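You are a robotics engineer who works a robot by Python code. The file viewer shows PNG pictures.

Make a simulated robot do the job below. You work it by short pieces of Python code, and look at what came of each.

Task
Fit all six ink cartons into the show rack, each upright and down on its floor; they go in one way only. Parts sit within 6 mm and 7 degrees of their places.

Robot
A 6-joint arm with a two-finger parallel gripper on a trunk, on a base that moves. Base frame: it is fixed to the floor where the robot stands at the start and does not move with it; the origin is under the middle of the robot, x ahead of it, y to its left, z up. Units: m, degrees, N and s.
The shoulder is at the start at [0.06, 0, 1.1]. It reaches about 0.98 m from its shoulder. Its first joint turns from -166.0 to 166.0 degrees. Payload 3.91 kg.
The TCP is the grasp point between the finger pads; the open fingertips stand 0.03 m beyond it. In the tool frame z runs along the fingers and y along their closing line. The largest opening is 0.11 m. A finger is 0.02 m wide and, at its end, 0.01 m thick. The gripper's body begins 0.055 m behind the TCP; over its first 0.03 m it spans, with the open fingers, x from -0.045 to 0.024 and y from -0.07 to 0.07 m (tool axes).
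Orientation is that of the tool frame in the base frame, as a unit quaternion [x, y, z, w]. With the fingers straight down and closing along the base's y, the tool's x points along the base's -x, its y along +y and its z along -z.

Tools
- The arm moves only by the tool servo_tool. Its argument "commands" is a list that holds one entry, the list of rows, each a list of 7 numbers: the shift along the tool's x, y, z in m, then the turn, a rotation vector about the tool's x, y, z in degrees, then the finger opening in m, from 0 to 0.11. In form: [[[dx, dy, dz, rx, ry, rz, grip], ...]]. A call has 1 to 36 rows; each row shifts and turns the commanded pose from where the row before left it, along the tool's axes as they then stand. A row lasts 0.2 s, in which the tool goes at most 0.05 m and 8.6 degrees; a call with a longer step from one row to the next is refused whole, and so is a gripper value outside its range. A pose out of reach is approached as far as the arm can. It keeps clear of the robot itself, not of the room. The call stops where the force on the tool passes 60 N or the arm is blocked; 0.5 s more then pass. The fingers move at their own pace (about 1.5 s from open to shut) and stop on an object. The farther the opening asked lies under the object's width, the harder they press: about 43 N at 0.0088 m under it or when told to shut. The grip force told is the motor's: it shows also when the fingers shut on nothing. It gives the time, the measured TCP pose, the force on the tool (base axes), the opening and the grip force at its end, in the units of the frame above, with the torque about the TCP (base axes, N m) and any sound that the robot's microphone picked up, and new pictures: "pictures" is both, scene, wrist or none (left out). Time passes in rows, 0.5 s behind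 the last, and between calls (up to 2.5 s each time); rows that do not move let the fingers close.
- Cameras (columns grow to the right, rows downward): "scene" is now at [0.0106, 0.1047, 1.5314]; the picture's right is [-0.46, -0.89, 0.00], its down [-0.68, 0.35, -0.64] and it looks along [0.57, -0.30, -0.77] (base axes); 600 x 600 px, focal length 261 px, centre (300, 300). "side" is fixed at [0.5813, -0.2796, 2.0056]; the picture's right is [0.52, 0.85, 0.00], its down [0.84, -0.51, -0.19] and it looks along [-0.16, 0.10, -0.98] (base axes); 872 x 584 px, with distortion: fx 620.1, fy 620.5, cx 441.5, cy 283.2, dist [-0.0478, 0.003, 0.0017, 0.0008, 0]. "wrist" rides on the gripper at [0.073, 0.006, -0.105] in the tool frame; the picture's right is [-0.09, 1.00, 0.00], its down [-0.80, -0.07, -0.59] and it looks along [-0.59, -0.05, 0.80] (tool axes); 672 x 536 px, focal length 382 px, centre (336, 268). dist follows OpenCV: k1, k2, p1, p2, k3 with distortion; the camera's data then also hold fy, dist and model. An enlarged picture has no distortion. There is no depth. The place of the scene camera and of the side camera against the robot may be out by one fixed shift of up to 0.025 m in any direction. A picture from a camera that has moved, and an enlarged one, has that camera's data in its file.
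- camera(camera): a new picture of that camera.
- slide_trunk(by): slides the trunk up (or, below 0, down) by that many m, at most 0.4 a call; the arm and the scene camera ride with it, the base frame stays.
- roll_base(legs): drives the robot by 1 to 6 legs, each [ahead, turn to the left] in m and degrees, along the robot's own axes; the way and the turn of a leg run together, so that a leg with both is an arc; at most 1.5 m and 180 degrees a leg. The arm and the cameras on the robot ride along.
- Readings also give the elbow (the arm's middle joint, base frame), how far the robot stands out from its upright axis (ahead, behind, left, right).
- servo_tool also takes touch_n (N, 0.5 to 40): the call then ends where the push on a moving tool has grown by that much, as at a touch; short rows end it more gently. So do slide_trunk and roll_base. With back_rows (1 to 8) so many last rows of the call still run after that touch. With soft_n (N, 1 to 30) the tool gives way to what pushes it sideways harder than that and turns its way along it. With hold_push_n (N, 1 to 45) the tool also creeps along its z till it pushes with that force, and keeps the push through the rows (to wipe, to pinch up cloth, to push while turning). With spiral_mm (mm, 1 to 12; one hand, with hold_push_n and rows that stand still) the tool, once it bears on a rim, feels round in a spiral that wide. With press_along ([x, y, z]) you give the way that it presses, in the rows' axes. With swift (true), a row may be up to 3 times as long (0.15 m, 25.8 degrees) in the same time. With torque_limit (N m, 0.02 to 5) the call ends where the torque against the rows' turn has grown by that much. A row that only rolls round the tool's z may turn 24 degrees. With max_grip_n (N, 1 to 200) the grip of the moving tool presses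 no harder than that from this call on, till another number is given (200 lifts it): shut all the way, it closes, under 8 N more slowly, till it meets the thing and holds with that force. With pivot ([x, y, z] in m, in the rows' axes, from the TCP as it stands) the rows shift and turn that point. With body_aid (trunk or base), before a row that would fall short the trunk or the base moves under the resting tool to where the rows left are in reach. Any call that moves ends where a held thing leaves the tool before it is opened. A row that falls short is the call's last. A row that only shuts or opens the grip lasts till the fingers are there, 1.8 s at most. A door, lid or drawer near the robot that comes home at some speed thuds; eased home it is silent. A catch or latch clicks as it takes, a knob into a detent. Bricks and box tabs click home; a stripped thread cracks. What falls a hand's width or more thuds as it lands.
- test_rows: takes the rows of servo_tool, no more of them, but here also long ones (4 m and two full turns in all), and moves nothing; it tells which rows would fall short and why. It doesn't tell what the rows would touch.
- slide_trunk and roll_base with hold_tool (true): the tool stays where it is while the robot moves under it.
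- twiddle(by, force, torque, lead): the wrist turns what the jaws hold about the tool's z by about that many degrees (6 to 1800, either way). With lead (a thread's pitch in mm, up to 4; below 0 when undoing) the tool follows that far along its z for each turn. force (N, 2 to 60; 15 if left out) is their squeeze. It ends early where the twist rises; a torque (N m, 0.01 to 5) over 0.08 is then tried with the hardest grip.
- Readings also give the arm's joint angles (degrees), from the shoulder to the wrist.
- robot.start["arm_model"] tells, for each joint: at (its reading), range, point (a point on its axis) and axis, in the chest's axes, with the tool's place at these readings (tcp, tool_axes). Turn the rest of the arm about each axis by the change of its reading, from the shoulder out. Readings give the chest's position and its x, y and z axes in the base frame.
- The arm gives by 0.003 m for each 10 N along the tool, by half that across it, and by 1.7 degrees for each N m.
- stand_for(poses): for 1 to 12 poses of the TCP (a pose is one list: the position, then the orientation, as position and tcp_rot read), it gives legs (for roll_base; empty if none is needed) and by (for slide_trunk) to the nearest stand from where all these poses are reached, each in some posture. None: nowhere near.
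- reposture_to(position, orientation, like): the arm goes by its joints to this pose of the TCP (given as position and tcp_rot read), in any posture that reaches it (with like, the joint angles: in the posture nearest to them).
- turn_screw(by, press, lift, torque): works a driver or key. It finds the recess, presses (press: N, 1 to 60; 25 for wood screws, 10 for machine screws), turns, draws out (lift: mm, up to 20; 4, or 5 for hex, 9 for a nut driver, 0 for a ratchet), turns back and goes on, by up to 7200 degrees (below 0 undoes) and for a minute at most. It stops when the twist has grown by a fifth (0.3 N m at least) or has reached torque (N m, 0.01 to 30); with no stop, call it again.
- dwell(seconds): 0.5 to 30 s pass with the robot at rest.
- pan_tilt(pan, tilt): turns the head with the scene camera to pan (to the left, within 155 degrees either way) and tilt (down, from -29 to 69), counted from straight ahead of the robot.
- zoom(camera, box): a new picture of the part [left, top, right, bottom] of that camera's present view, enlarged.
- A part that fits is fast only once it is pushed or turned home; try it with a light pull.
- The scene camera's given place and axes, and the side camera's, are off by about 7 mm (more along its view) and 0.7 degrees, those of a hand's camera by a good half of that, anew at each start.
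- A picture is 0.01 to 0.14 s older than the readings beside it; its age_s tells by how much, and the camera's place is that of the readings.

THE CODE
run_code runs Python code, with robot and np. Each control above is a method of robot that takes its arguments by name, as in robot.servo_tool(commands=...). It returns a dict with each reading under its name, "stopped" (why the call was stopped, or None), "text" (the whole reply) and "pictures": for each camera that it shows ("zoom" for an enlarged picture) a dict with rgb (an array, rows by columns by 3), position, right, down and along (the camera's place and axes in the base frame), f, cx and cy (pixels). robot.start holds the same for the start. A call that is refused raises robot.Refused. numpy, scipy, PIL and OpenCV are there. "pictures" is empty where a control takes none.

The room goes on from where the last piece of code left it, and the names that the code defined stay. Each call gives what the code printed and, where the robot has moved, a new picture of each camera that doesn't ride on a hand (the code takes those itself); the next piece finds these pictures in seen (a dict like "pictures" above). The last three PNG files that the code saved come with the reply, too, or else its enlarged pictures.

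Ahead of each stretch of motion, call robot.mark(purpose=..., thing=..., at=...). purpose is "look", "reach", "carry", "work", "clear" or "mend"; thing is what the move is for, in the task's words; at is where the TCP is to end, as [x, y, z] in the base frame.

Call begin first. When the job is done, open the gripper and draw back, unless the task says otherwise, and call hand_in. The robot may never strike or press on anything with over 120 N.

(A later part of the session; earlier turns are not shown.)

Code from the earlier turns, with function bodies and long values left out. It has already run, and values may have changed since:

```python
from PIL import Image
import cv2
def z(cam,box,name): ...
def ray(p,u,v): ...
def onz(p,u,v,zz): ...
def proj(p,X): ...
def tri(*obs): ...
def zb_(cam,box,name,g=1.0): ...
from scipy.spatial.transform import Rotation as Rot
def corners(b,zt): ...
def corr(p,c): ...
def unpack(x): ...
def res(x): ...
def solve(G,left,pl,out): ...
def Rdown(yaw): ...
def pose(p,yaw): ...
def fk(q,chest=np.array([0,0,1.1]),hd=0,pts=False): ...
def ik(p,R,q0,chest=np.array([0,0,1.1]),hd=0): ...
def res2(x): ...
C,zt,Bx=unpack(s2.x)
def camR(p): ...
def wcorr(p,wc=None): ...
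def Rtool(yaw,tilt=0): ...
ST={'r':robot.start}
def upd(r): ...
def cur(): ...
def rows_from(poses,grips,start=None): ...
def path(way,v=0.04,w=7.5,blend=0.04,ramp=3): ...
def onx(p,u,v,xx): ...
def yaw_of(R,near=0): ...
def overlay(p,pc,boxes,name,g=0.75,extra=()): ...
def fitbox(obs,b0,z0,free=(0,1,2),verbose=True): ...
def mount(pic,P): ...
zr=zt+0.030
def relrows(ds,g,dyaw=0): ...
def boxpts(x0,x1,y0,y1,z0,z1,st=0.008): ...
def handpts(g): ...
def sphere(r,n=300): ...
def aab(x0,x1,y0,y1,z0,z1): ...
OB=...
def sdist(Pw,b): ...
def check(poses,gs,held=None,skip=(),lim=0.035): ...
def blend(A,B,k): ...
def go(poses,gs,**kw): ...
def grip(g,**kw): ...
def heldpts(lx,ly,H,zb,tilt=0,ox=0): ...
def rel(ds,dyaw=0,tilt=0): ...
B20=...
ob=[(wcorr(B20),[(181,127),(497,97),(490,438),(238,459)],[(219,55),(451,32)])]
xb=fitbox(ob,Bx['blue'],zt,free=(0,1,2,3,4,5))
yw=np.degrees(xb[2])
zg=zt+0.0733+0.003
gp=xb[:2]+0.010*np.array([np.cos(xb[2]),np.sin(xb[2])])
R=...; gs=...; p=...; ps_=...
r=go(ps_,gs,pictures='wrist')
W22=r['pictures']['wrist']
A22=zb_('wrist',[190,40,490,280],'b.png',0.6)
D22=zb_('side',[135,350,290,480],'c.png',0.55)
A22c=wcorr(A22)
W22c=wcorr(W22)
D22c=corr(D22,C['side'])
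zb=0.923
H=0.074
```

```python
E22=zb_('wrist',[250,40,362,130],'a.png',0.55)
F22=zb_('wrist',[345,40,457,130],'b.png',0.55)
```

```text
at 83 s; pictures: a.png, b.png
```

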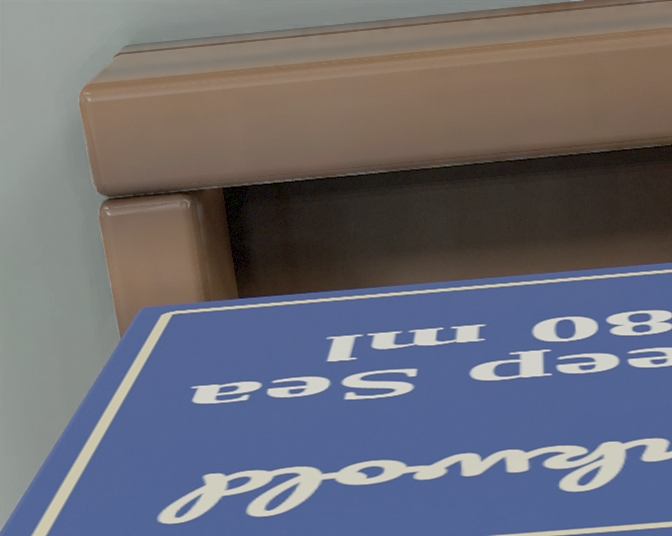

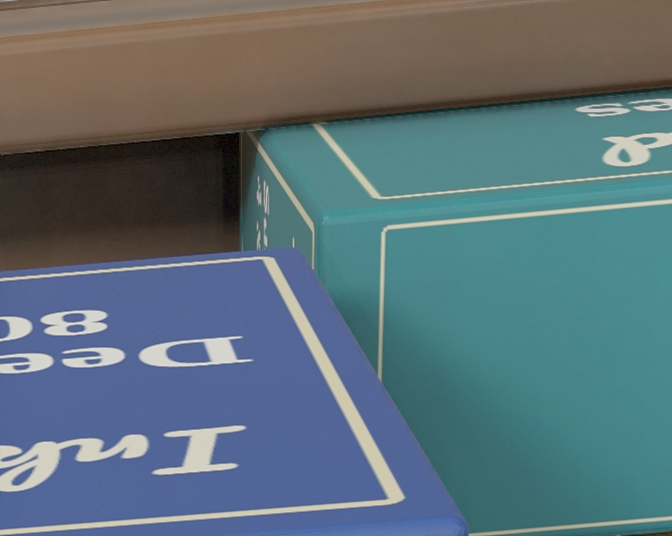

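```python
print(onz(wcorr(E22),197,195,zr),onz(wcorr(E22),204,298,zr),onz(wcorr(E22),137,307,0.922),onz(wcorr(F22),318,220,0.914),onz(wcorr(F22),302,247,0.922))
ps_=rel([[0.0012,0.0015,-0.004]]+[[0,0,-0.005]]*13+[[0,0,-0.003]]*3,dyaw=0.35)
r=go(ps_,[0]*len(ps_),touch_n=4,pictures='wrist');W23=r['pictures']['wrist']
print(W23['position']-W22['position'])
Image.fromarray((255*(W23['rgb']/255.)**0.65).astype(np.uint8)).save('a.png')
A23=zb_('wrist',[190,40,490,280],'b.png',0.6)
D23=zb_('side',[135,350,290,480],'c.png',0.55)
```

```text
[ 0.3026 -0.7287  0.8713] [ 0.312  -0.7296  0.8713] [ 0.3026 -0.728   0.922 ] [ 0.303  -0.6673  0.914 ] [ 0.3033 -0.6696  0.922 ]
t 87.2 pos [ 0.3534 -0.6967  0.9253] yaw 0.34 zax [ 0.    -0.002 -1.   ] F [-0.1, 0.4, -1.7] T [0.01, 0.01, -0.03] w 0.0583 26.1 q [62.8, 63.9, 0.0, 49.2, 0.0, 66.9, -70.5] stop stopped in row 17: the force on the tool changed by as much as was asked; the commanded pose now lies on the row's line, as far along as the tool got
[ 0.0026  0.0014 -0.0735]
at 87 s; pictures: scene, side, a.png, b.png, c.png
```

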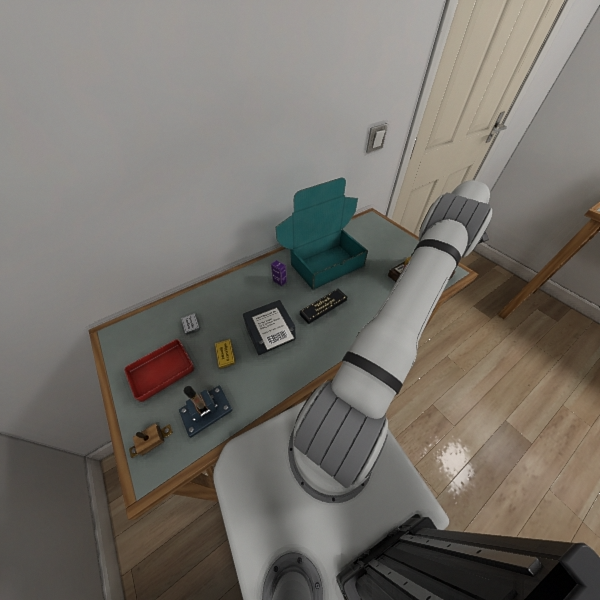

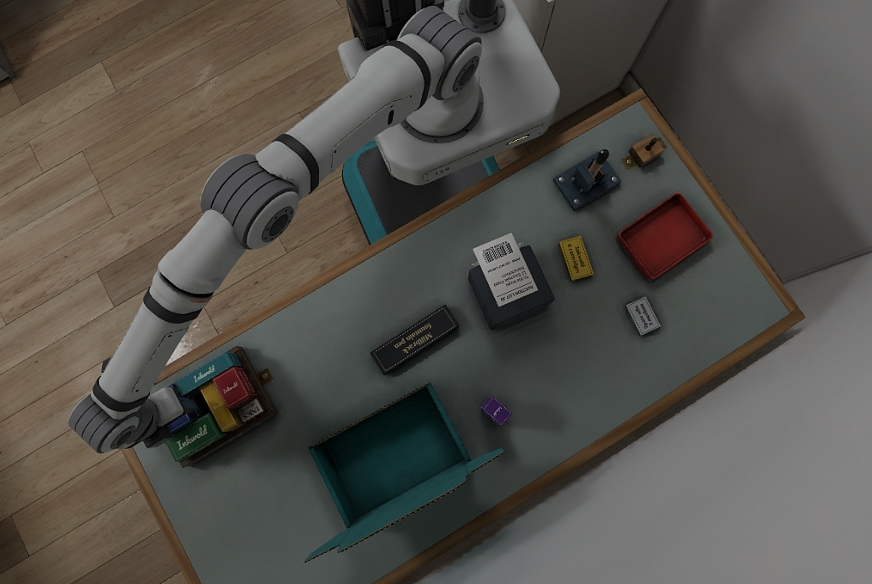

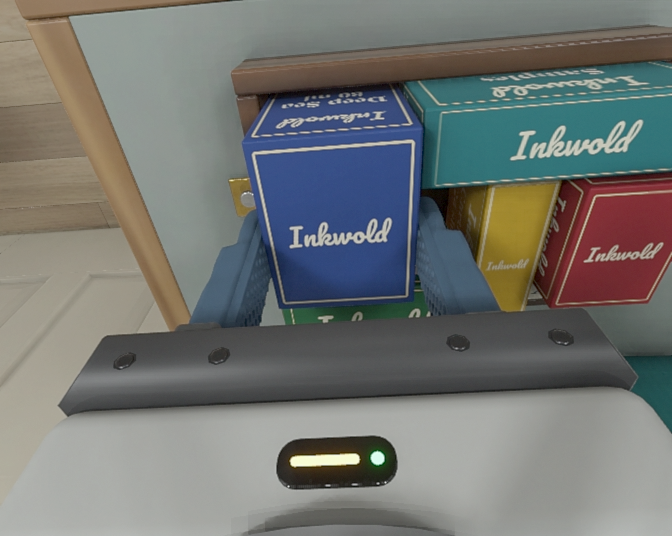

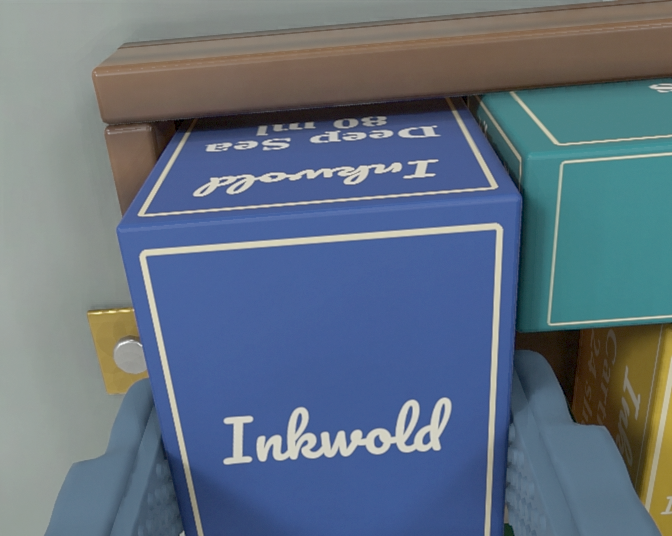

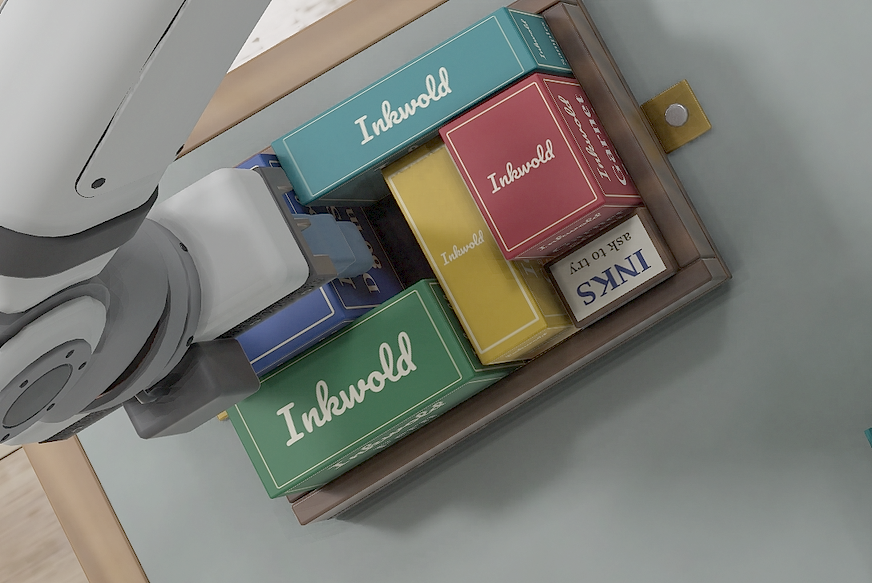

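```python
A23c=wcorr(A23);W23c=wcorr(W23);D23c=corr(D23,C['side'])
zb=0.849;H=0.074
print('blue top',[onz(A23c,*uv,zb+H) for uv in [(117,229),(522,198)]],[onz(W23c,*uv,zb+H) for uv in [(278,308),(413,301)]],'at rim',[onz(A23c,*uv,zr) for uv in [(186,120),(462,97)]])
print('wall',[onz(A23c,*uv,zr) for uv in [(153,124),(106,126)]],'teal',[onz(A23c,*uv,0.914) for uv in [(522,160),(517,332)]])
print('yellow',[onz(W23c,*uv,0.9043) for uv in [(491,186),(473,270)]])
print('side blue',[onz(D23c,*uv,zb+H) for uv in [(257,155),(347,316)]],'yellow',[onz(D23c,*uv,0.9043) for uv in [(384,168),(481,364)]])
```

```text
blue top [array([ 0.3055, -0.7264,  0.923 ]), array([ 0.3056, -0.6687,  0.923 ])] [array([ 0.3769, -0.7267,  0.923 ]), array([ 0.3775, -0.6689,  0.923 ])] at rim [array([ 0.302 , -0.7226,  0.8713]), array([ 0.302 , -0.6704,  0.8713])]
wall [array([ 0.3022, -0.729 ,  0.8713]), array([ 0.3018, -0.738 ,  0.8713])] teal [array([ 0.3029, -0.6672,  0.914 ]), array([ 0.3303, -0.6664,  0.914 ])]
yellow [array([ 0.3359, -0.6368,  0.9043]), array([ 0.3773, -0.6383,  0.9043])]
side blue [array([ 0.3039, -0.6663,  0.923 ]), array([ 0.3762, -0.6645,  0.923 ])] yellow [array([ 0.3298, -0.6328,  0.9043]), array([ 0.4162, -0.6352,  0.9043])]
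at 87 s; pictures: none, as the robot has not moved
```

```python
robot.mark(purpose='carry',thing='blue ink carton',at=[0.352,-0.699,0.9253])
ps_=rel([[-0.0005,-0.0011,0]]*2,dyaw=-0.3)
r=go(ps_,[0]*2,touch_n=5,pictures='wrist');W24=r['pictures']['wrist']
A24=zb_('wrist',[190,40,490,280],'b.png',0.6)
D24=zb_('side',[135,350,290,480],'c.png',0.55)
# plan the purple grip: hand leaning away from the lid's ear
OB['blue']=aab(.304,.377,-.729,-.670,.849,.923)
px,py=Bx['purple'][:2];yp=np.degrees(Bx['purple'][2])-90
for tilt in (0,-10,-15,-20,10):
    R_=Rtool(yp,tilt);tip=np.array([px,py,zt+0.0675]);P_=tip-R_.apply([0,0,0.03])
    print(tilt,R_.apply([0,0,-1]),end=' ');check([(P_,R_)],[0.062],skip=('purple',),lim=0.06)
```

```text
t 87.9 pos [ 0.3509 -0.6993  0.9251] yaw -0.11 zax [-0.002  0.    -1.   ] F [1.0, 0.5, 1.1] T [-0.05, 0.08, -0.06] w 0.0583 26.0 q [63.0, 64.4, 0.0, 48.4, -0.1, 67.3, -70.1] stop None
0 [0. 0. 1.] rows 1 clearances {'ear': (np.float64(-0.0003), 'body', 0), 'box': (np.float64(0.0486), 'fing', 0), 'lid': (np.float64(0.0179), 'back', 0)}
-10 [-0.0498  0.1664  0.9848] rows 1 clearances {'ear': (np.float64(0.0098), 'body', 0), 'box': (np.float64(0.0488), 'fing', 0), 'lid': (np.float64(0.039), 'back', 0)}
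-15 [-0.0742  0.2479  0.9659] rows 1 clearances {'ear': (np.float64(0.0156), 'back', 0), 'box': (np.float64(0.049), 'fing', 0), 'lid': (np.float64(0.0503), 'back', 0)}
-20 [-0.0981  0.3276  0.9397] rows 1 clearances {'ear': (np.float64(0.0189), 'back', 0), 'box': (np.float64(0.0492), 'fing', 0)}
10 [ 0.0498 -0.1664  0.9848] rows 1 clearances {'ear': (np.float64(-0.0036), 'body', 0), 'box': (np.float64(0.0444), 'fing', 0), 'lid': (np.float64(-0.0066), 'back', 0)}
at 88 s; pictures: scene, side, b.png, c.png
```

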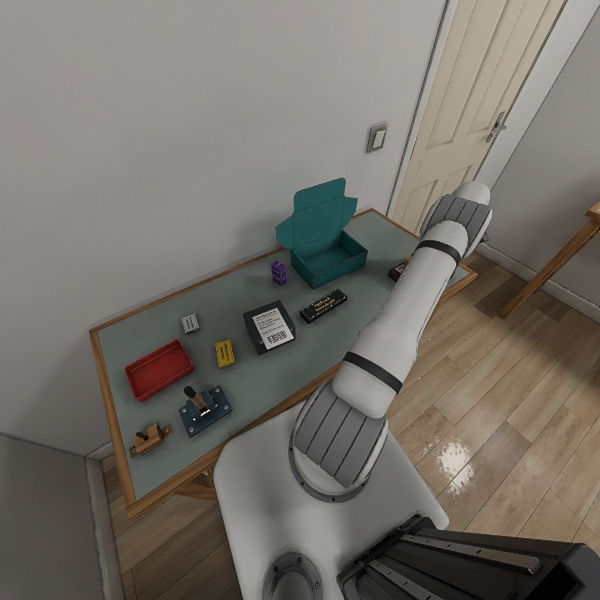

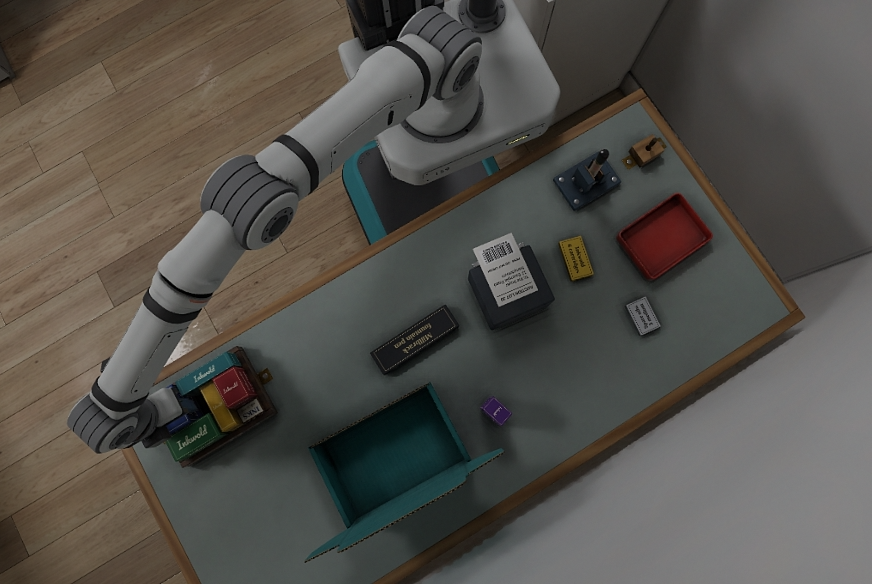

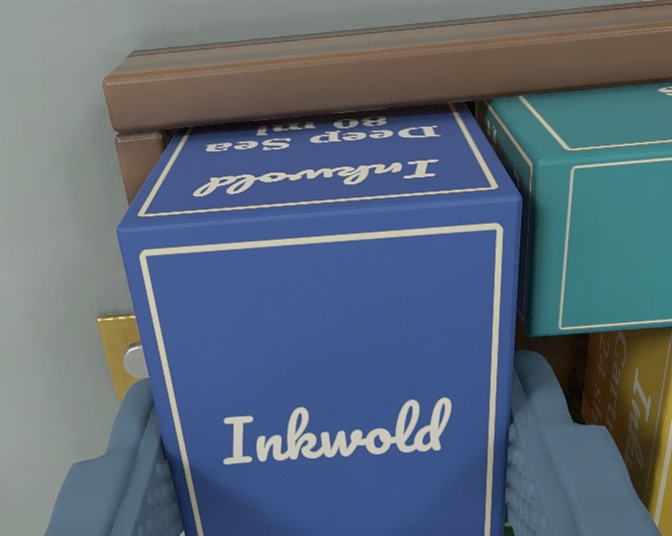

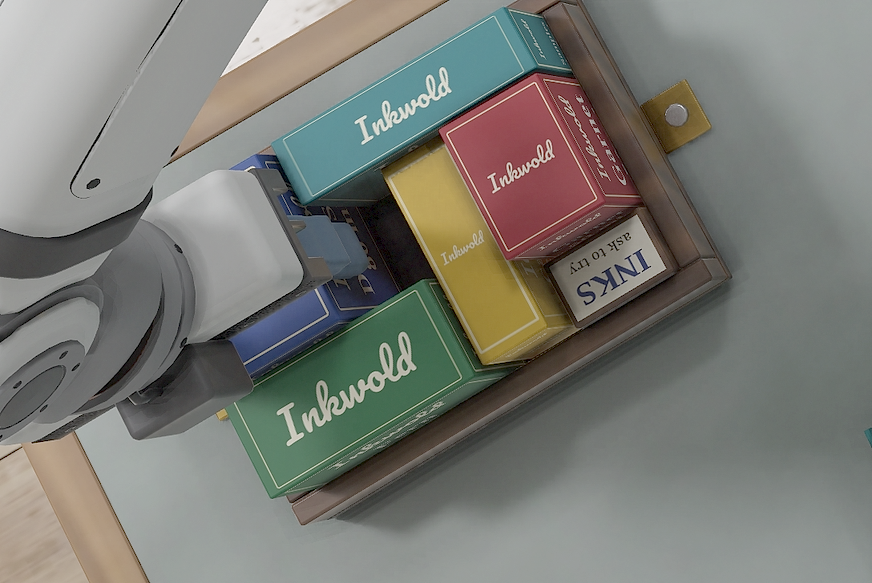

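```python
TL=-15
Rp=Rtool(yp,TL);Pg=np.array([px,py,zt+0.069])-Rp.apply([0,0,0.03]);print(Pg)
p,R=ST['cmd'];y0=yaw_of(R,0)
way=[(p,y0,0,0.072),(p+[0,0,0.10],y0,0,0.072),([0.49,-0.23,1.03],-55,TL*0.8,0.068),(Pg+[-0.012,0.02,0.08],yp,TL,0.064),(Pg+[-0.002,0.006,0.042],yp,TL,0.064)]
ps_,gs,Q=path(way,v=0.04,blend=0.07);check(ps_,gs,lim=0.05)
check([(Pg+[0,0,d],Rp) for d in np.linspace(0,0.1,6)],[0.064]*6,skip=('purple',),lim=0.05)
t=robot.test_rows(commands=[rows_from(ps_,gs,ST['cmd'])])['text'];print(t);print(Q[-7:])
```

```text
[ 0.6299 -0.2063  0.9393]
rows 21 clearances {'yellow': (np.float64(0.0155), 'fing', 0), 'teal': (np.float64(0.0109), 'fing', 0), 'rack': (np.float64(0.0359), 'fing', 0), 'green': (np.float64(0.015), 'fing', 0), 'red': (np.float64(0.045), 'fing', 0), 'blue': (np.float64(0.006), 'fing', 0), 'ear': (np.float64(0.0242), 'body', 20), 'purple': (np.float64(0.0295), 'fing', 20)}
rows 6 clearances {'ear': (np.float64(0.0156), 'back', 0), 'box': (np.float64(0.0487), 'fing', 0)}
every row is in reach
[[  0.4845  -0.2637   1.0292 -51.5622 -11.2101   0.0681]
 [  0.5084  -0.2342   1.0281 -56.7599 -12.2128   0.0674]
 [  0.5402  -0.2137   1.0258 -62.1282 -13.1606   0.0664]
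 [  0.5759  -0.201    1.0221 -67.2903 -14.0113   0.0653]
 [  0.6114  -0.192    1.0123 -72.1171 -14.8013   0.0643]
 [  0.6248  -0.196    0.9929 -73.3315 -15.       0.064 ]
 [  0.6279  -0.2003   0.9813 -73.3315 -15.       0.064 ]]
at 88 s; pictures: scene, side
```

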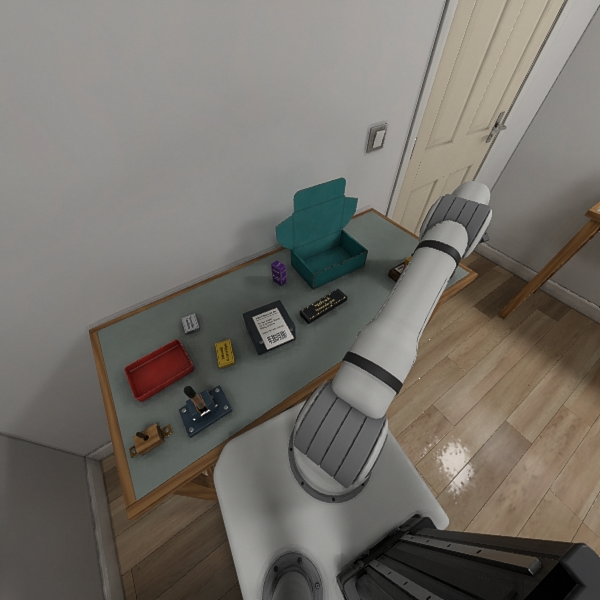

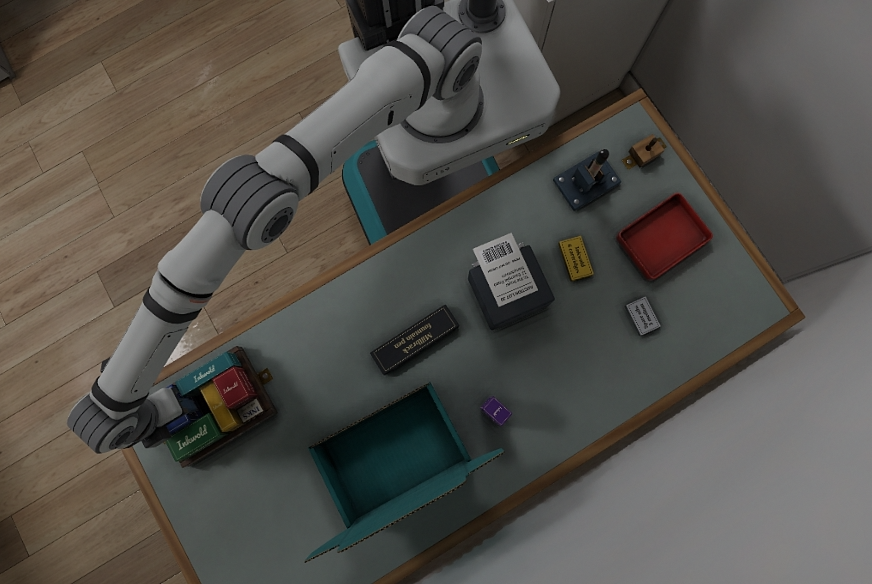

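```python
robot.mark(purpose='clear',thing='blue ink carton',at=[float(p[0]),float(p[1]),1.01])
r=grip(0.072)
robot.mark(purpose='reach',thing='purple ink carton',at=[float(v) for v in Pg])
r=go(ps_,gs,pictures='wrist');W25=r['pictures']['wrist']
overlay(W25,wcorr(W25),[corners(Bx['purple'],zt)],'a.png')
U25=zb_('wrist',[240,85,440,245],'b.png',0.7)
K25=zb_('side',[135,335,295,475],'c.png',0.6)
```

```text
t 88.5 pos [ 0.3514 -0.6999  0.9249] yaw -0.11 zax [-0.002  0.    -1.   ] F [0.8, -0.3, 0.2] T [-0.02, -0.02, 0.03] w 0.0725 0.1 q [62.9, 64.4, 0.0, 48.4, -0.1, 67.2, -70.1] stop None
t 93.3 pos [ 0.6273 -0.1995  0.9825] yaw -73.16 zax [ 0.0777 -0.2479 -0.9657] F [0.3, 0.2, -0.9] T [0.02, -0.01, 0.03] w 0.0639 0.1 q [8.0, 31.5, 0.0, 104.7, -21.3, 37.4, 74.2] stop None
at 93 s; pictures: scene, side, a.png, b.png, c.png
```

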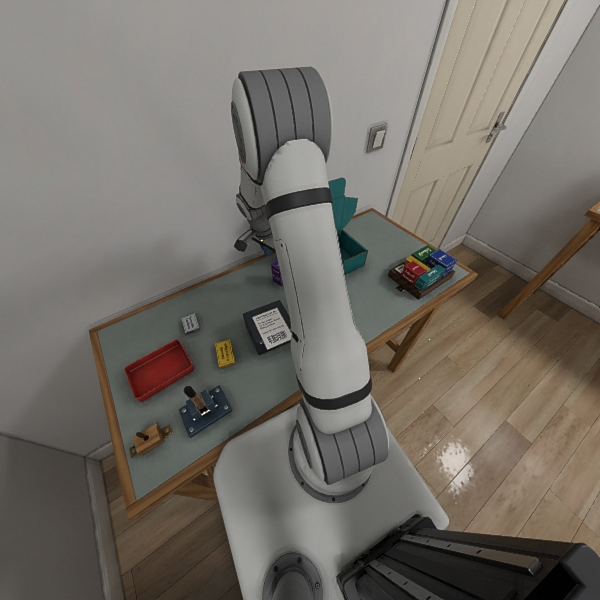

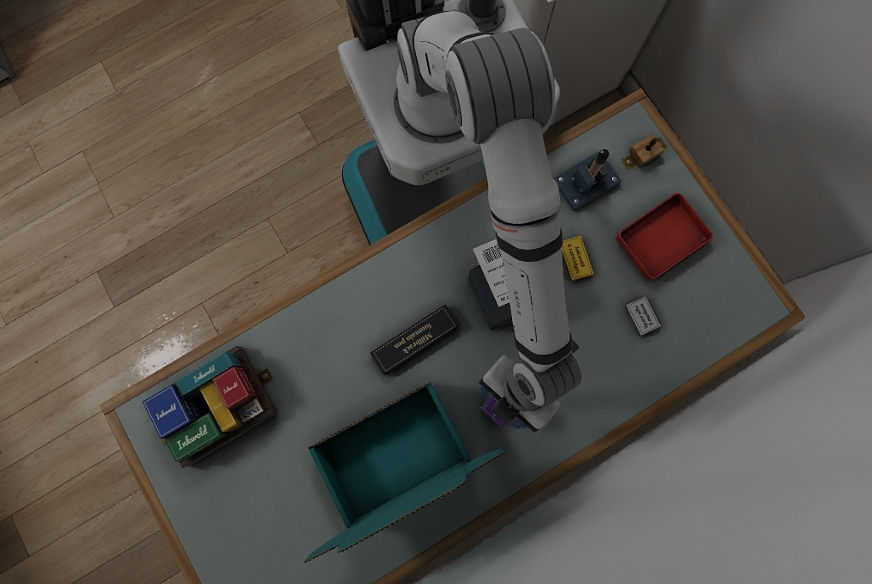

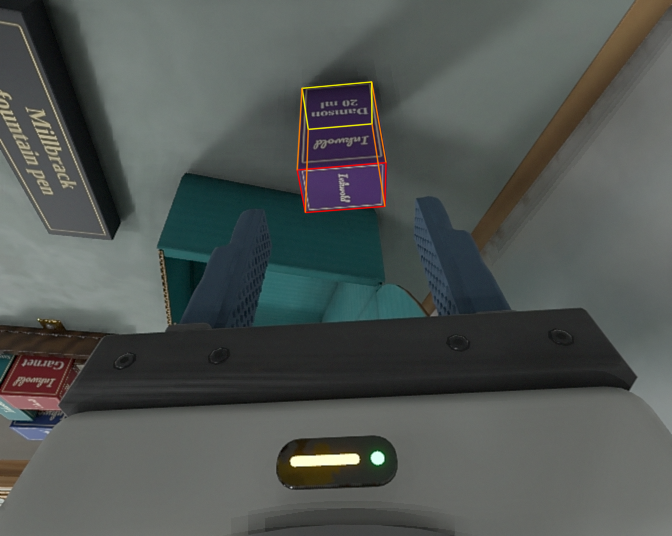

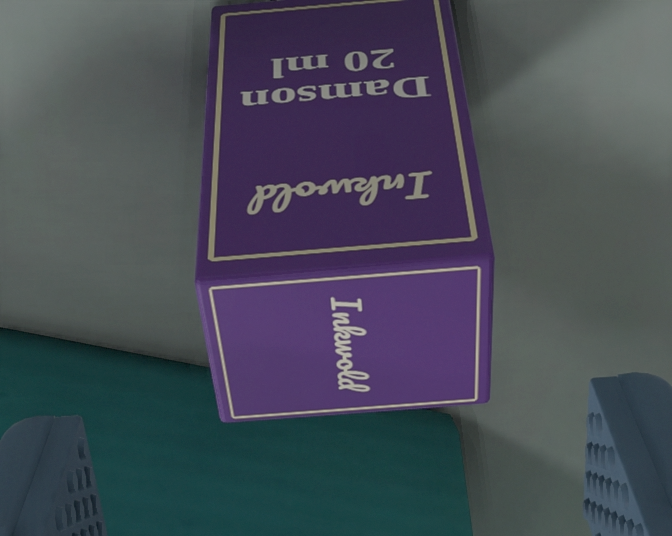

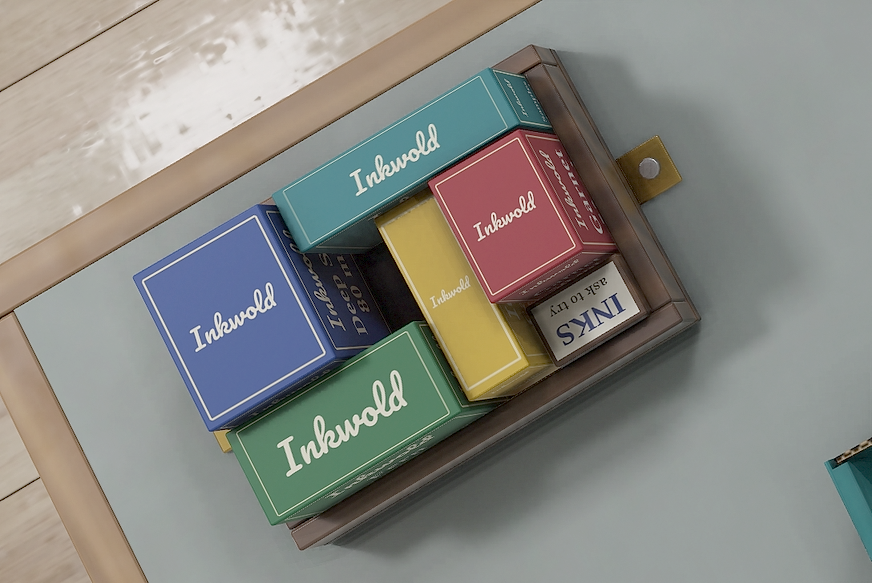

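```python
xp=fitbox([(wcorr(U25),[(195,279),(495,254),(490,402),(220,423)],[(212,7)]),(wcorr(W25),[],[(374,82)])],Bx['purple'],zt,free=(0,1,2))
xbl=fitbox([(corr(K25,C['side']),[(133,277),(258,204),(335,356),(212,432)],[])],np.r_[.34,-.698,0,Bx['blue'][3:]],0.8493,free=(0,1,2,3,4))
yp=np.degrees(xp[2])-90;Rp=Rtool(yp,TL);Pg=np.array([*xp[:2],zt+0.069])-Rp.apply([0,0,0.03]);print(Pg)
p,R=ST['cmd']
ps_,gs,Q=path([(p,yaw_of(R,-73),TL,0.064),(Pg,yp,TL,0.064)],v=0.018,ramp=2);check(ps_,gs,skip=('purple',))
if np.linalg.norm(xp[:2]-Bx['purple'][:2])<0.005:
    r=go(ps_,gs)
    r=grip(0,max_grip_n=28,pictures='wrist');W26=r['pictures']['wrist'];P26=cur()
    U26=zb_('wrist',[220,85,460,277],'b.png',0.7)
    S26=zb_('side',[450,370,580,470],'c.png',0.6)
```

```text
xy [ 0.6326 -0.213 ] yaw 16.53 dims [42.7573 27.9123 80.8618] z0 0.8413 rms 1.16
xy [ 0.339  -0.6954] yaw -0.20 dims [72.2709 57.0785 73.2854] z0 0.8493 rms 0.71
[ 0.6304 -0.2056  0.9393]
rows 4 clearances {'ear': (np.float64(0.0151), 'back', 3)}
t 94.6 pos [ 0.6298 -0.2042  0.939 ] yaw -73.75 zax [ 0.0756 -0.2525 -0.9646] F [0.0, 0.3, -1.2] T [-0.06, 0.0, -0.01] w 0.0639 0.1 q [8.4, 36.1, 0.0, 104.7, -23.9, 33.2, 77.3] stop None
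t 96.1 pos [ 0.6304 -0.2035  0.9395] yaw -73.76 zax [ 0.0741 -0.2513 -0.9651] F [-1.4, 0.8, 0.7] T [0.02, 0.0, 0.02] w 0.0422 24.7 q [8.4, 36.2, 0.0, 104.6, -23.8, 33.3, 77.2] stop None
at 96 s; pictures: scene, side, b.png, c.png
```

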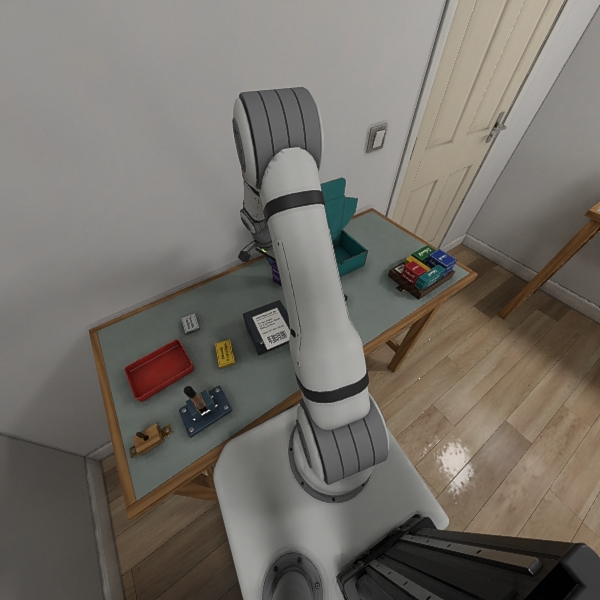

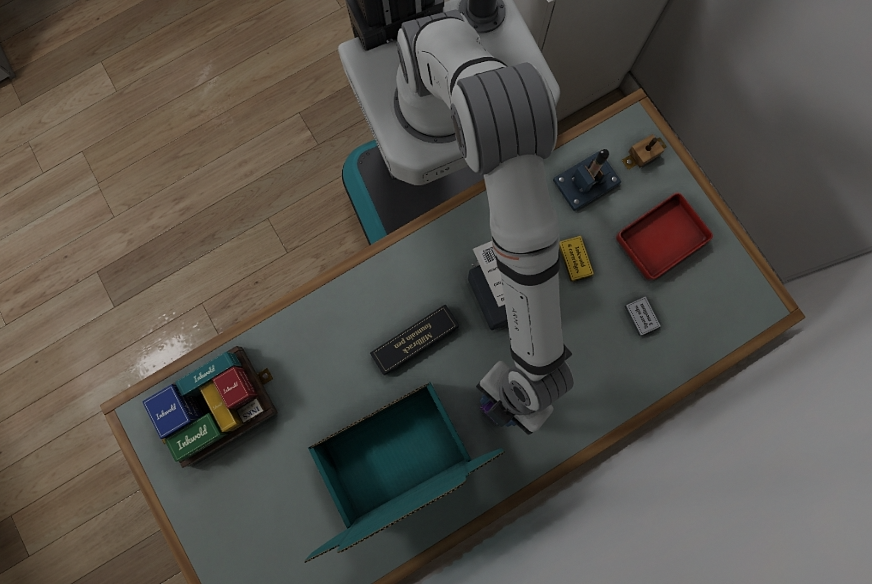

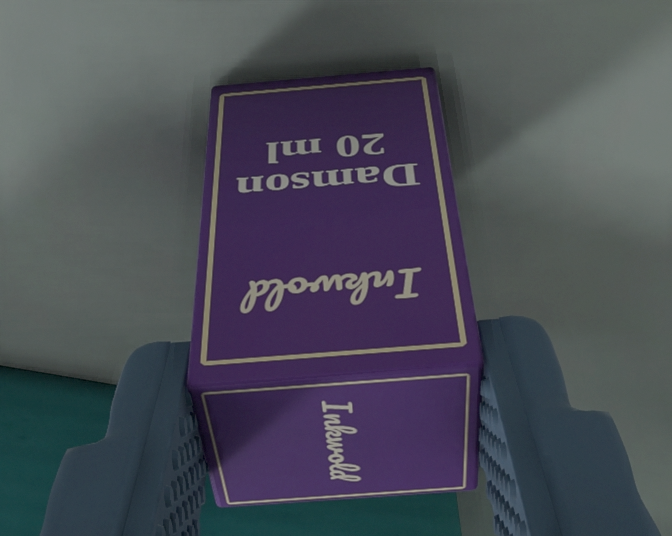

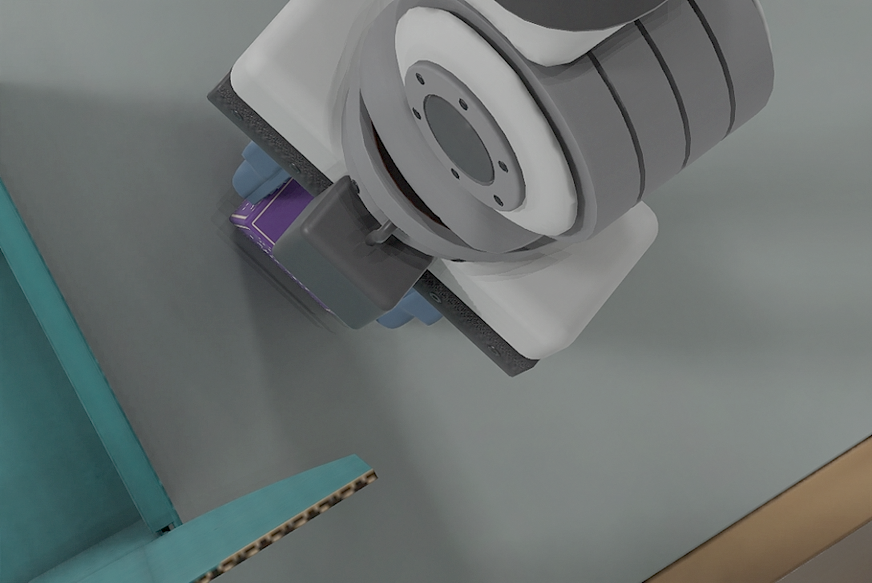

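```python
x26=fitbox([(wcorr(U26),[(187,386),(484,362),(477,488),(217,508)],[(211,86),(436,67)])],xp[:6],zt,free=(0,1,2))
p,R=ST['cmd'];y0=yaw_of(R,-73);hb=p[2]-zt
off=Rot.from_euler('z',-90.2-y0,degrees=True).apply(np.r_[p[:2]-x26[:2],0]);print(hb,off)
tgt=np.array([0.354,-0.654,0.932+hb])+off
way=[(p,y0,TL,0),(p+[-0.012,0.012,0.125],y0,TL,0),([0.49,-0.23,1.068],-80,TL,0),(tgt+[0.002,0.008,0.04],-90.2,TL,0),(tgt,-90.2,TL,0)]
ps_,gs,Q=path(way,v=0.038,blend=0.065)
held=Rot.from_euler('y',-TL,degrees=True).apply(boxpts(-0.008-.014,-0.008+.014,-.0215,.0215,hb-.081,hb,0.005))
check(ps_,[0.043]*len(ps_),held=held,skip=('purple',))
t=robot.test_rows(commands=[rows_from(ps_,gs,ST['cmd'])])['text'];print(t)
print((ps_[-1][1].apply(held)+ps_[-1][0]).min(0),(ps_[-1][1].apply(held)+ps_[-1][0]).max(0))
if 'every row' in t:
    robot.mark(purpose='carry',thing='purple ink carton',at=[float(tgt[0]),float(tgt[1]),0.947])
    r=go(ps_,gs,pictures='wrist');W27=r['pictures']['wrist']
    Image.fromarray((255*(W27['rgb']/255.)**0.65).astype(np.uint8)).save('a.png')
    A27=zb_('wrist',[220,65,460,257],'b.png',0.6)
    D27=zb_('side',[135,340,290,470],'c.png',0.55)
```

```text
xy [ 0.6309 -0.2135] yaw 16.27 dims [42.7573 27.9123 80.8618] z0 0.8413 rms 2.36
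0.09787040152147664 [0.0017 0.0083 0.    ]
rows 21 clearances {'ear': (np.float64(0.0166), 'back', 0), 'teal': (np.float64(0.0173), 'held', 20), 'green': (np.float64(0.02), 'held', 20), 'blue': (np.float64(0.0093), 'held', 20), 'yellow': (np.float64(0.0281), 'held', 20)}
every row is in reach
[ 0.3342 -0.6678  0.932 ] [ 0.3773 -0.6396  1.013 ]
t 100.8 pos [ 0.3536 -0.6479  1.0286] yaw -90.17 zax [-0.0018 -0.2594 -0.9658] F [0.5, -0.1, -0.7] T [-0.02, 0.01, -0.02] w 0.0419 24.7 q [59.6, 41.7, 0.0, 77.4, -8.1, 47.4, 28.0] stop None
at 101 s; pictures: scene, side, a.png, b.png, c.png
```

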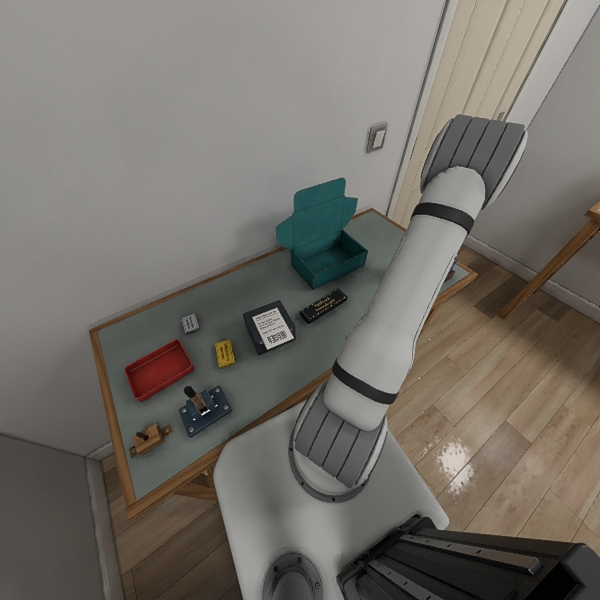

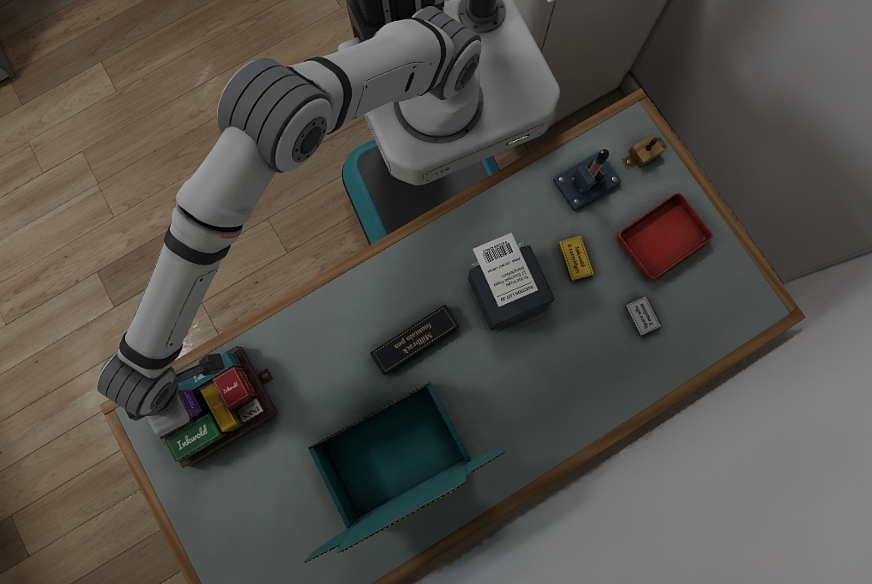

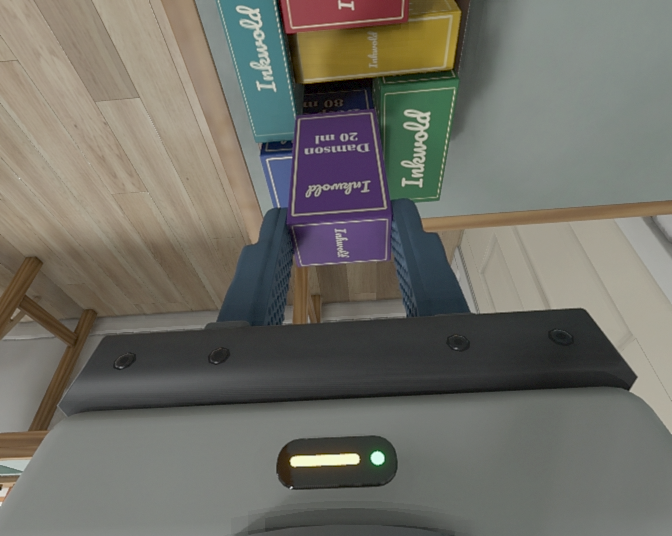

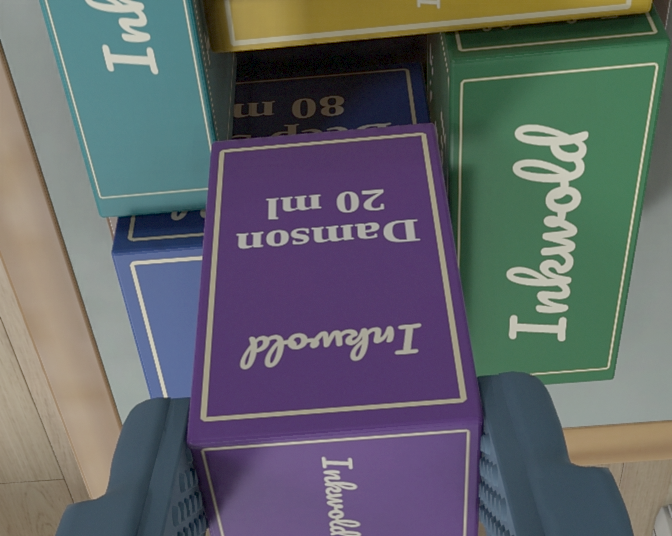

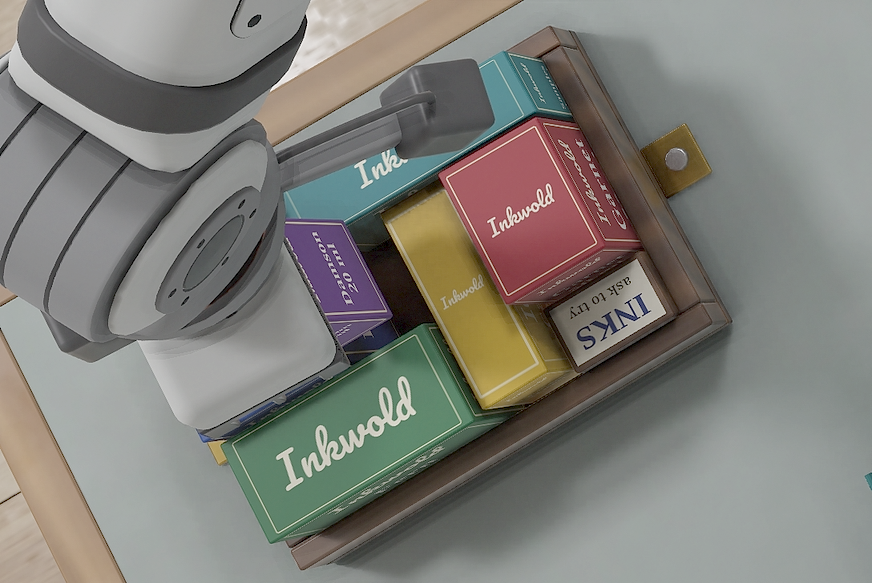

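```python
A27c=wcorr(A27);W27c=wcorr(W27);D27c=corr(D27,C['side'])
print(ST['cmd'][0],mount(W27,cur())[0],W27['position'][2]-W26['position'][2]+zt)
x27=fitbox([(A27c,[(187,442),(484,418)],[(211,142),(436,123)]),(wcorr(W27),[(220+477/2.8,85+488/2.8),(220+217/2.8,85+508/2.8)],[])],np.r_[0.354,-0.655,np.radians(-0.2),0.0428,0.0282,0.081],0.931,free=(0,1,2,6))
for zb in(0.931,):
  H=0.081
  print('carton b',[onz(A27c,*uv,zb) for uv in [(211,142),(436,123)]],'t',[onz(A27c,*uv,zb+H) for uv in [(187,442),(484,418)]])
  print('side carton',[onz(D27c,*uv,zb) for uv in [(392,315),(342,220)]])
print('yellow',[onz(A27c,*uv,0.9043) for uv in [(215,52),(430,34),(650,12)]])
print('blue',[onz(A27c,*uv,0.923) for uv in [(111,254),(200,248)]], 'blue floor',[onz(A27c,*uv,0.849) for uv in [(235,80),(420,62)]])
print('teal',[onz(A27c,*uv,0.914) for uv in [(198,0),(213,135),(100,217)]],'green',[onz(A27c,*uv,0.912) for uv in [(450,58),(447,200),(668,38),(613,379)]])
K25c=corr(K25,C['side'])
print('side blue',[onz(K25c,*uv,0.923) for uv in [(258,204),(335,356)]],'yellow',[onz(K25c,*uv,0.9043) for uv in [(374,219),(425,320)]],'teal',[onz(K25c,*uv,0.914) for uv in [(302,252),(374,213)]],'green',[onz(K25c,*uv,0.912) for uv in [(414,322),(340,365)]])
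```

```text
[ 0.355  -0.6465  1.0294] [ 0.0737  0.0056 -0.1043] 0.9318290059747434
xy [ 0.3519 -0.6567] yaw -0.13 dims [42.8 28.2 81. ] z0 0.9294 rms 0.70
carton b [array([ 0.3307, -0.6415,  0.931 ]), array([ 0.3734, -0.6419,  0.931 ])] t [array([ 0.331 , -0.6413,  1.012 ]), array([ 0.373 , -0.6411,  1.012 ])]
side carton [array([ 0.3717, -0.6392,  0.931 ]), array([ 0.33  , -0.6391,  0.931 ])]
yellow [array([ 0.3311, -0.6372,  0.9043]), array([ 0.3745, -0.6377,  0.9043]), array([ 0.4181, -0.6376,  0.9043])]
blue [array([ 0.3038, -0.6694,  0.923 ]), array([ 0.3232, -0.6698,  0.923 ])] blue floor [array([ 0.3284, -0.6706,  0.849 ]), array([ 0.3763, -0.6705,  0.849 ])]
teal [array([ 0.3307, -0.6228,  0.914 ]), array([ 0.329 , -0.6495,  0.914 ]), array([ 0.3013, -0.6659,  0.914 ])] green [array([ 0.3778, -0.6392,  0.912 ]), array([ 0.3773, -0.6706,  0.912 ]), array([ 0.4202, -0.6393,  0.912 ]), array([ 0.4205, -0.7269,  0.912 ])]
side blue [array([ 0.3031, -0.6663,  0.923 ]), array([ 0.3748, -0.6672,  0.923 ])] yellow [array([ 0.3296, -0.6341,  0.9043]), array([ 0.3779, -0.6351,  0.9043])] teal [array([ 0.3281, -0.6628,  0.914 ]), array([ 0.3296, -0.6298,  0.914 ])] green [array([ 0.3776, -0.6369,  0.912 ]), array([ 0.3771, -0.6711,  0.912 ])]
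at 101 s; pictures: none, as the robot has not moved
```

```python
ps_=rel([[0.0018,0.0024,-0.003]]+[[0,0,-0.005]]*14+[[0,0,-0.003]]*4)
r=go(ps_,[0]*len(ps_),touch_n=4,pictures='wrist');W28=r['pictures']['wrist']
print(W28['position']-W27['position'])
Image.fromarray((255*(W28['rgb']/255.)**0.65).astype(np.uint8)).save('a.png')
A28=zb_('wrist',[220,110,460,302],'b.png',0.6)
D28=zb_('side',[135,340,290,470],'c.png',0.55)
```

```text
t 105.2 pos [ 0.3571 -0.6434  0.9482] yaw -90.17 zax [-0.0018 -0.2594 -0.9658] F [0.5, -0.2, 0.8] T [0.0, -0.01, 0.01] w 0.0419 24.9 q [59.1, 47.3, 0.0, 80.7, -9.7, 38.7, 30.6] stop stopped in row 19: the force on the tool changed by as much as was asked; the commanded pose now lies on the row's line, as far along as the tool got
[ 0.0044  0.0027 -0.0797]
at 105 s; pictures: scene, side, a.png, b.png, c.png
```

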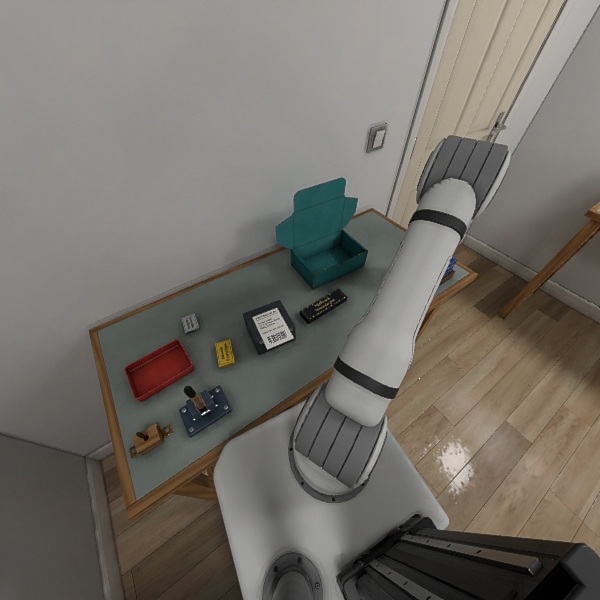

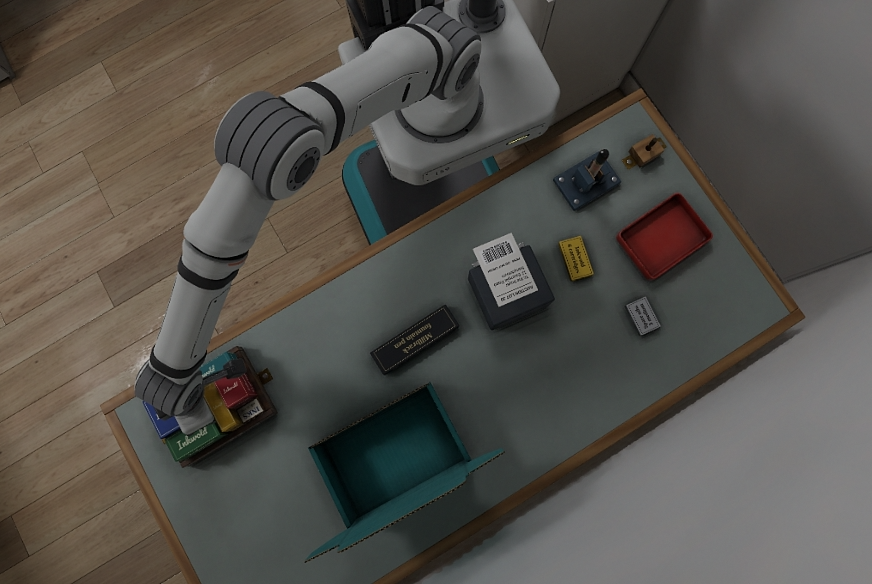

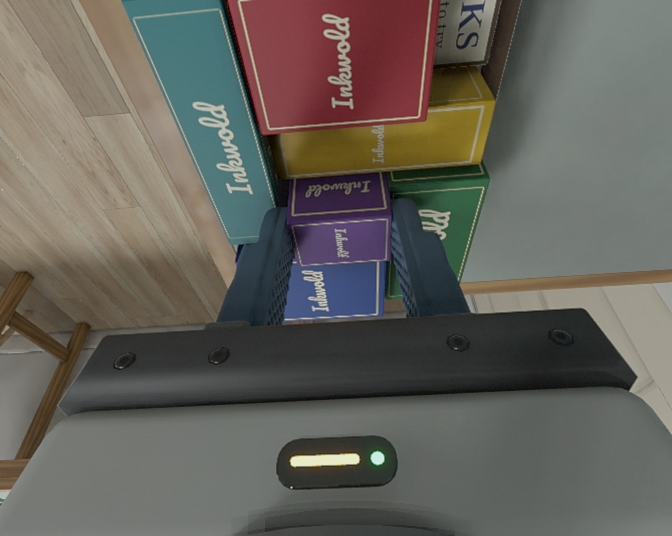

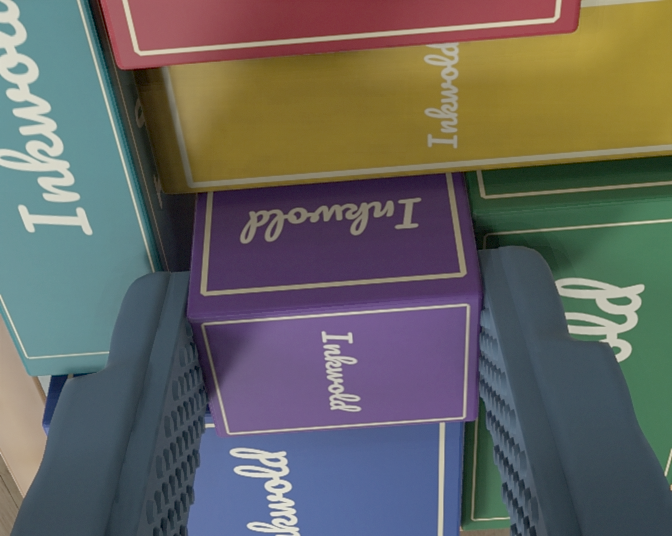

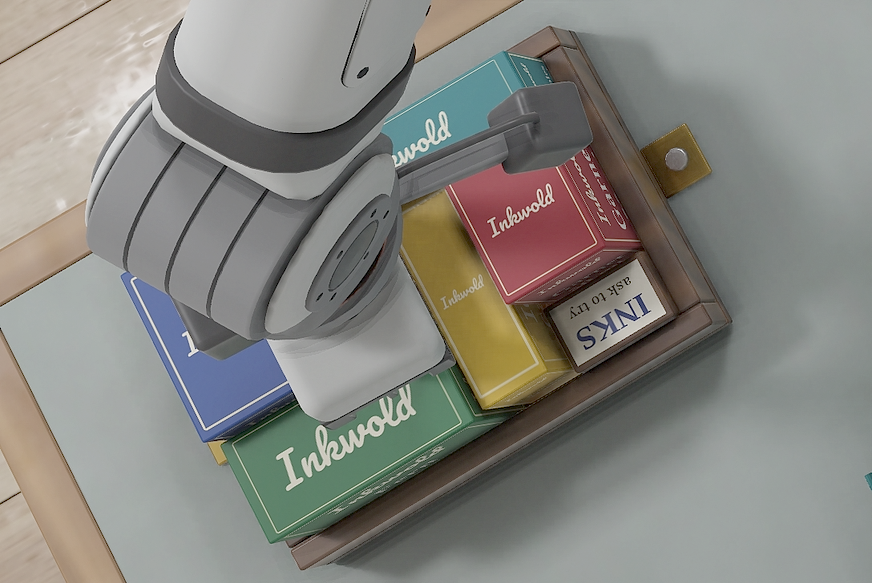

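```python
p,R=ST['cmd'];y0=yaw_of(R,-90)
end=np.array([0.27,-0.56,1.09])
robot.mark(purpose='clear',thing='purple ink carton',at=[float(v) for v in end])
r=grip(0.06)
ps_,gs,Q=path([(p,y0,TL,0.06),(p+[0,0.005,0.085],y0,TL,0.065),(end,y0,TL,0.09)],v=0.035,blend=0.04)
r=go(ps_,gs,pictures='wrist');W29=r['pictures']['wrist']
Image.fromarray((255*(W29['rgb']/255.)**0.65).astype(np.uint8)).save('a.png')
K29=zb_('side',[135,335,295,475],'b.png',0.6)
d=cv2.absdiff(robot.camera(camera='side')['pictures']['side']['rgb'],robot.start['pictures']['side']['rgb'])
Image.fromarray(np.clip(d.astype(int)*4,0,255).astype(np.uint8)).save('c.png')
```

```text
t 106.0 pos [ 0.3572 -0.6434  0.9479] yaw -90.17 zax [-0.0018 -0.2594 -0.9658] F [0.0, -0.9, -0.1] T [-0.01, 0.01, -0.01] w 0.0599 0.1 q [59.1, 47.3, 0.0, 80.7, -9.7, 38.6, 30.6] stop None
t 108.7 pos [ 0.2698 -0.5607  1.0875] yaw -90.00 zax [ 0.     -0.258  -0.9661] F [0.4, -0.2, 0.2] T [0.0, 0.0, 0.0] w 0.0931 0.1 q [64.2, 23.2, 0.0, 99.2, -6.8, 43.6, 22.7] stop None
at 109 s; pictures: scene, side, a.png, b.png, c.png
```

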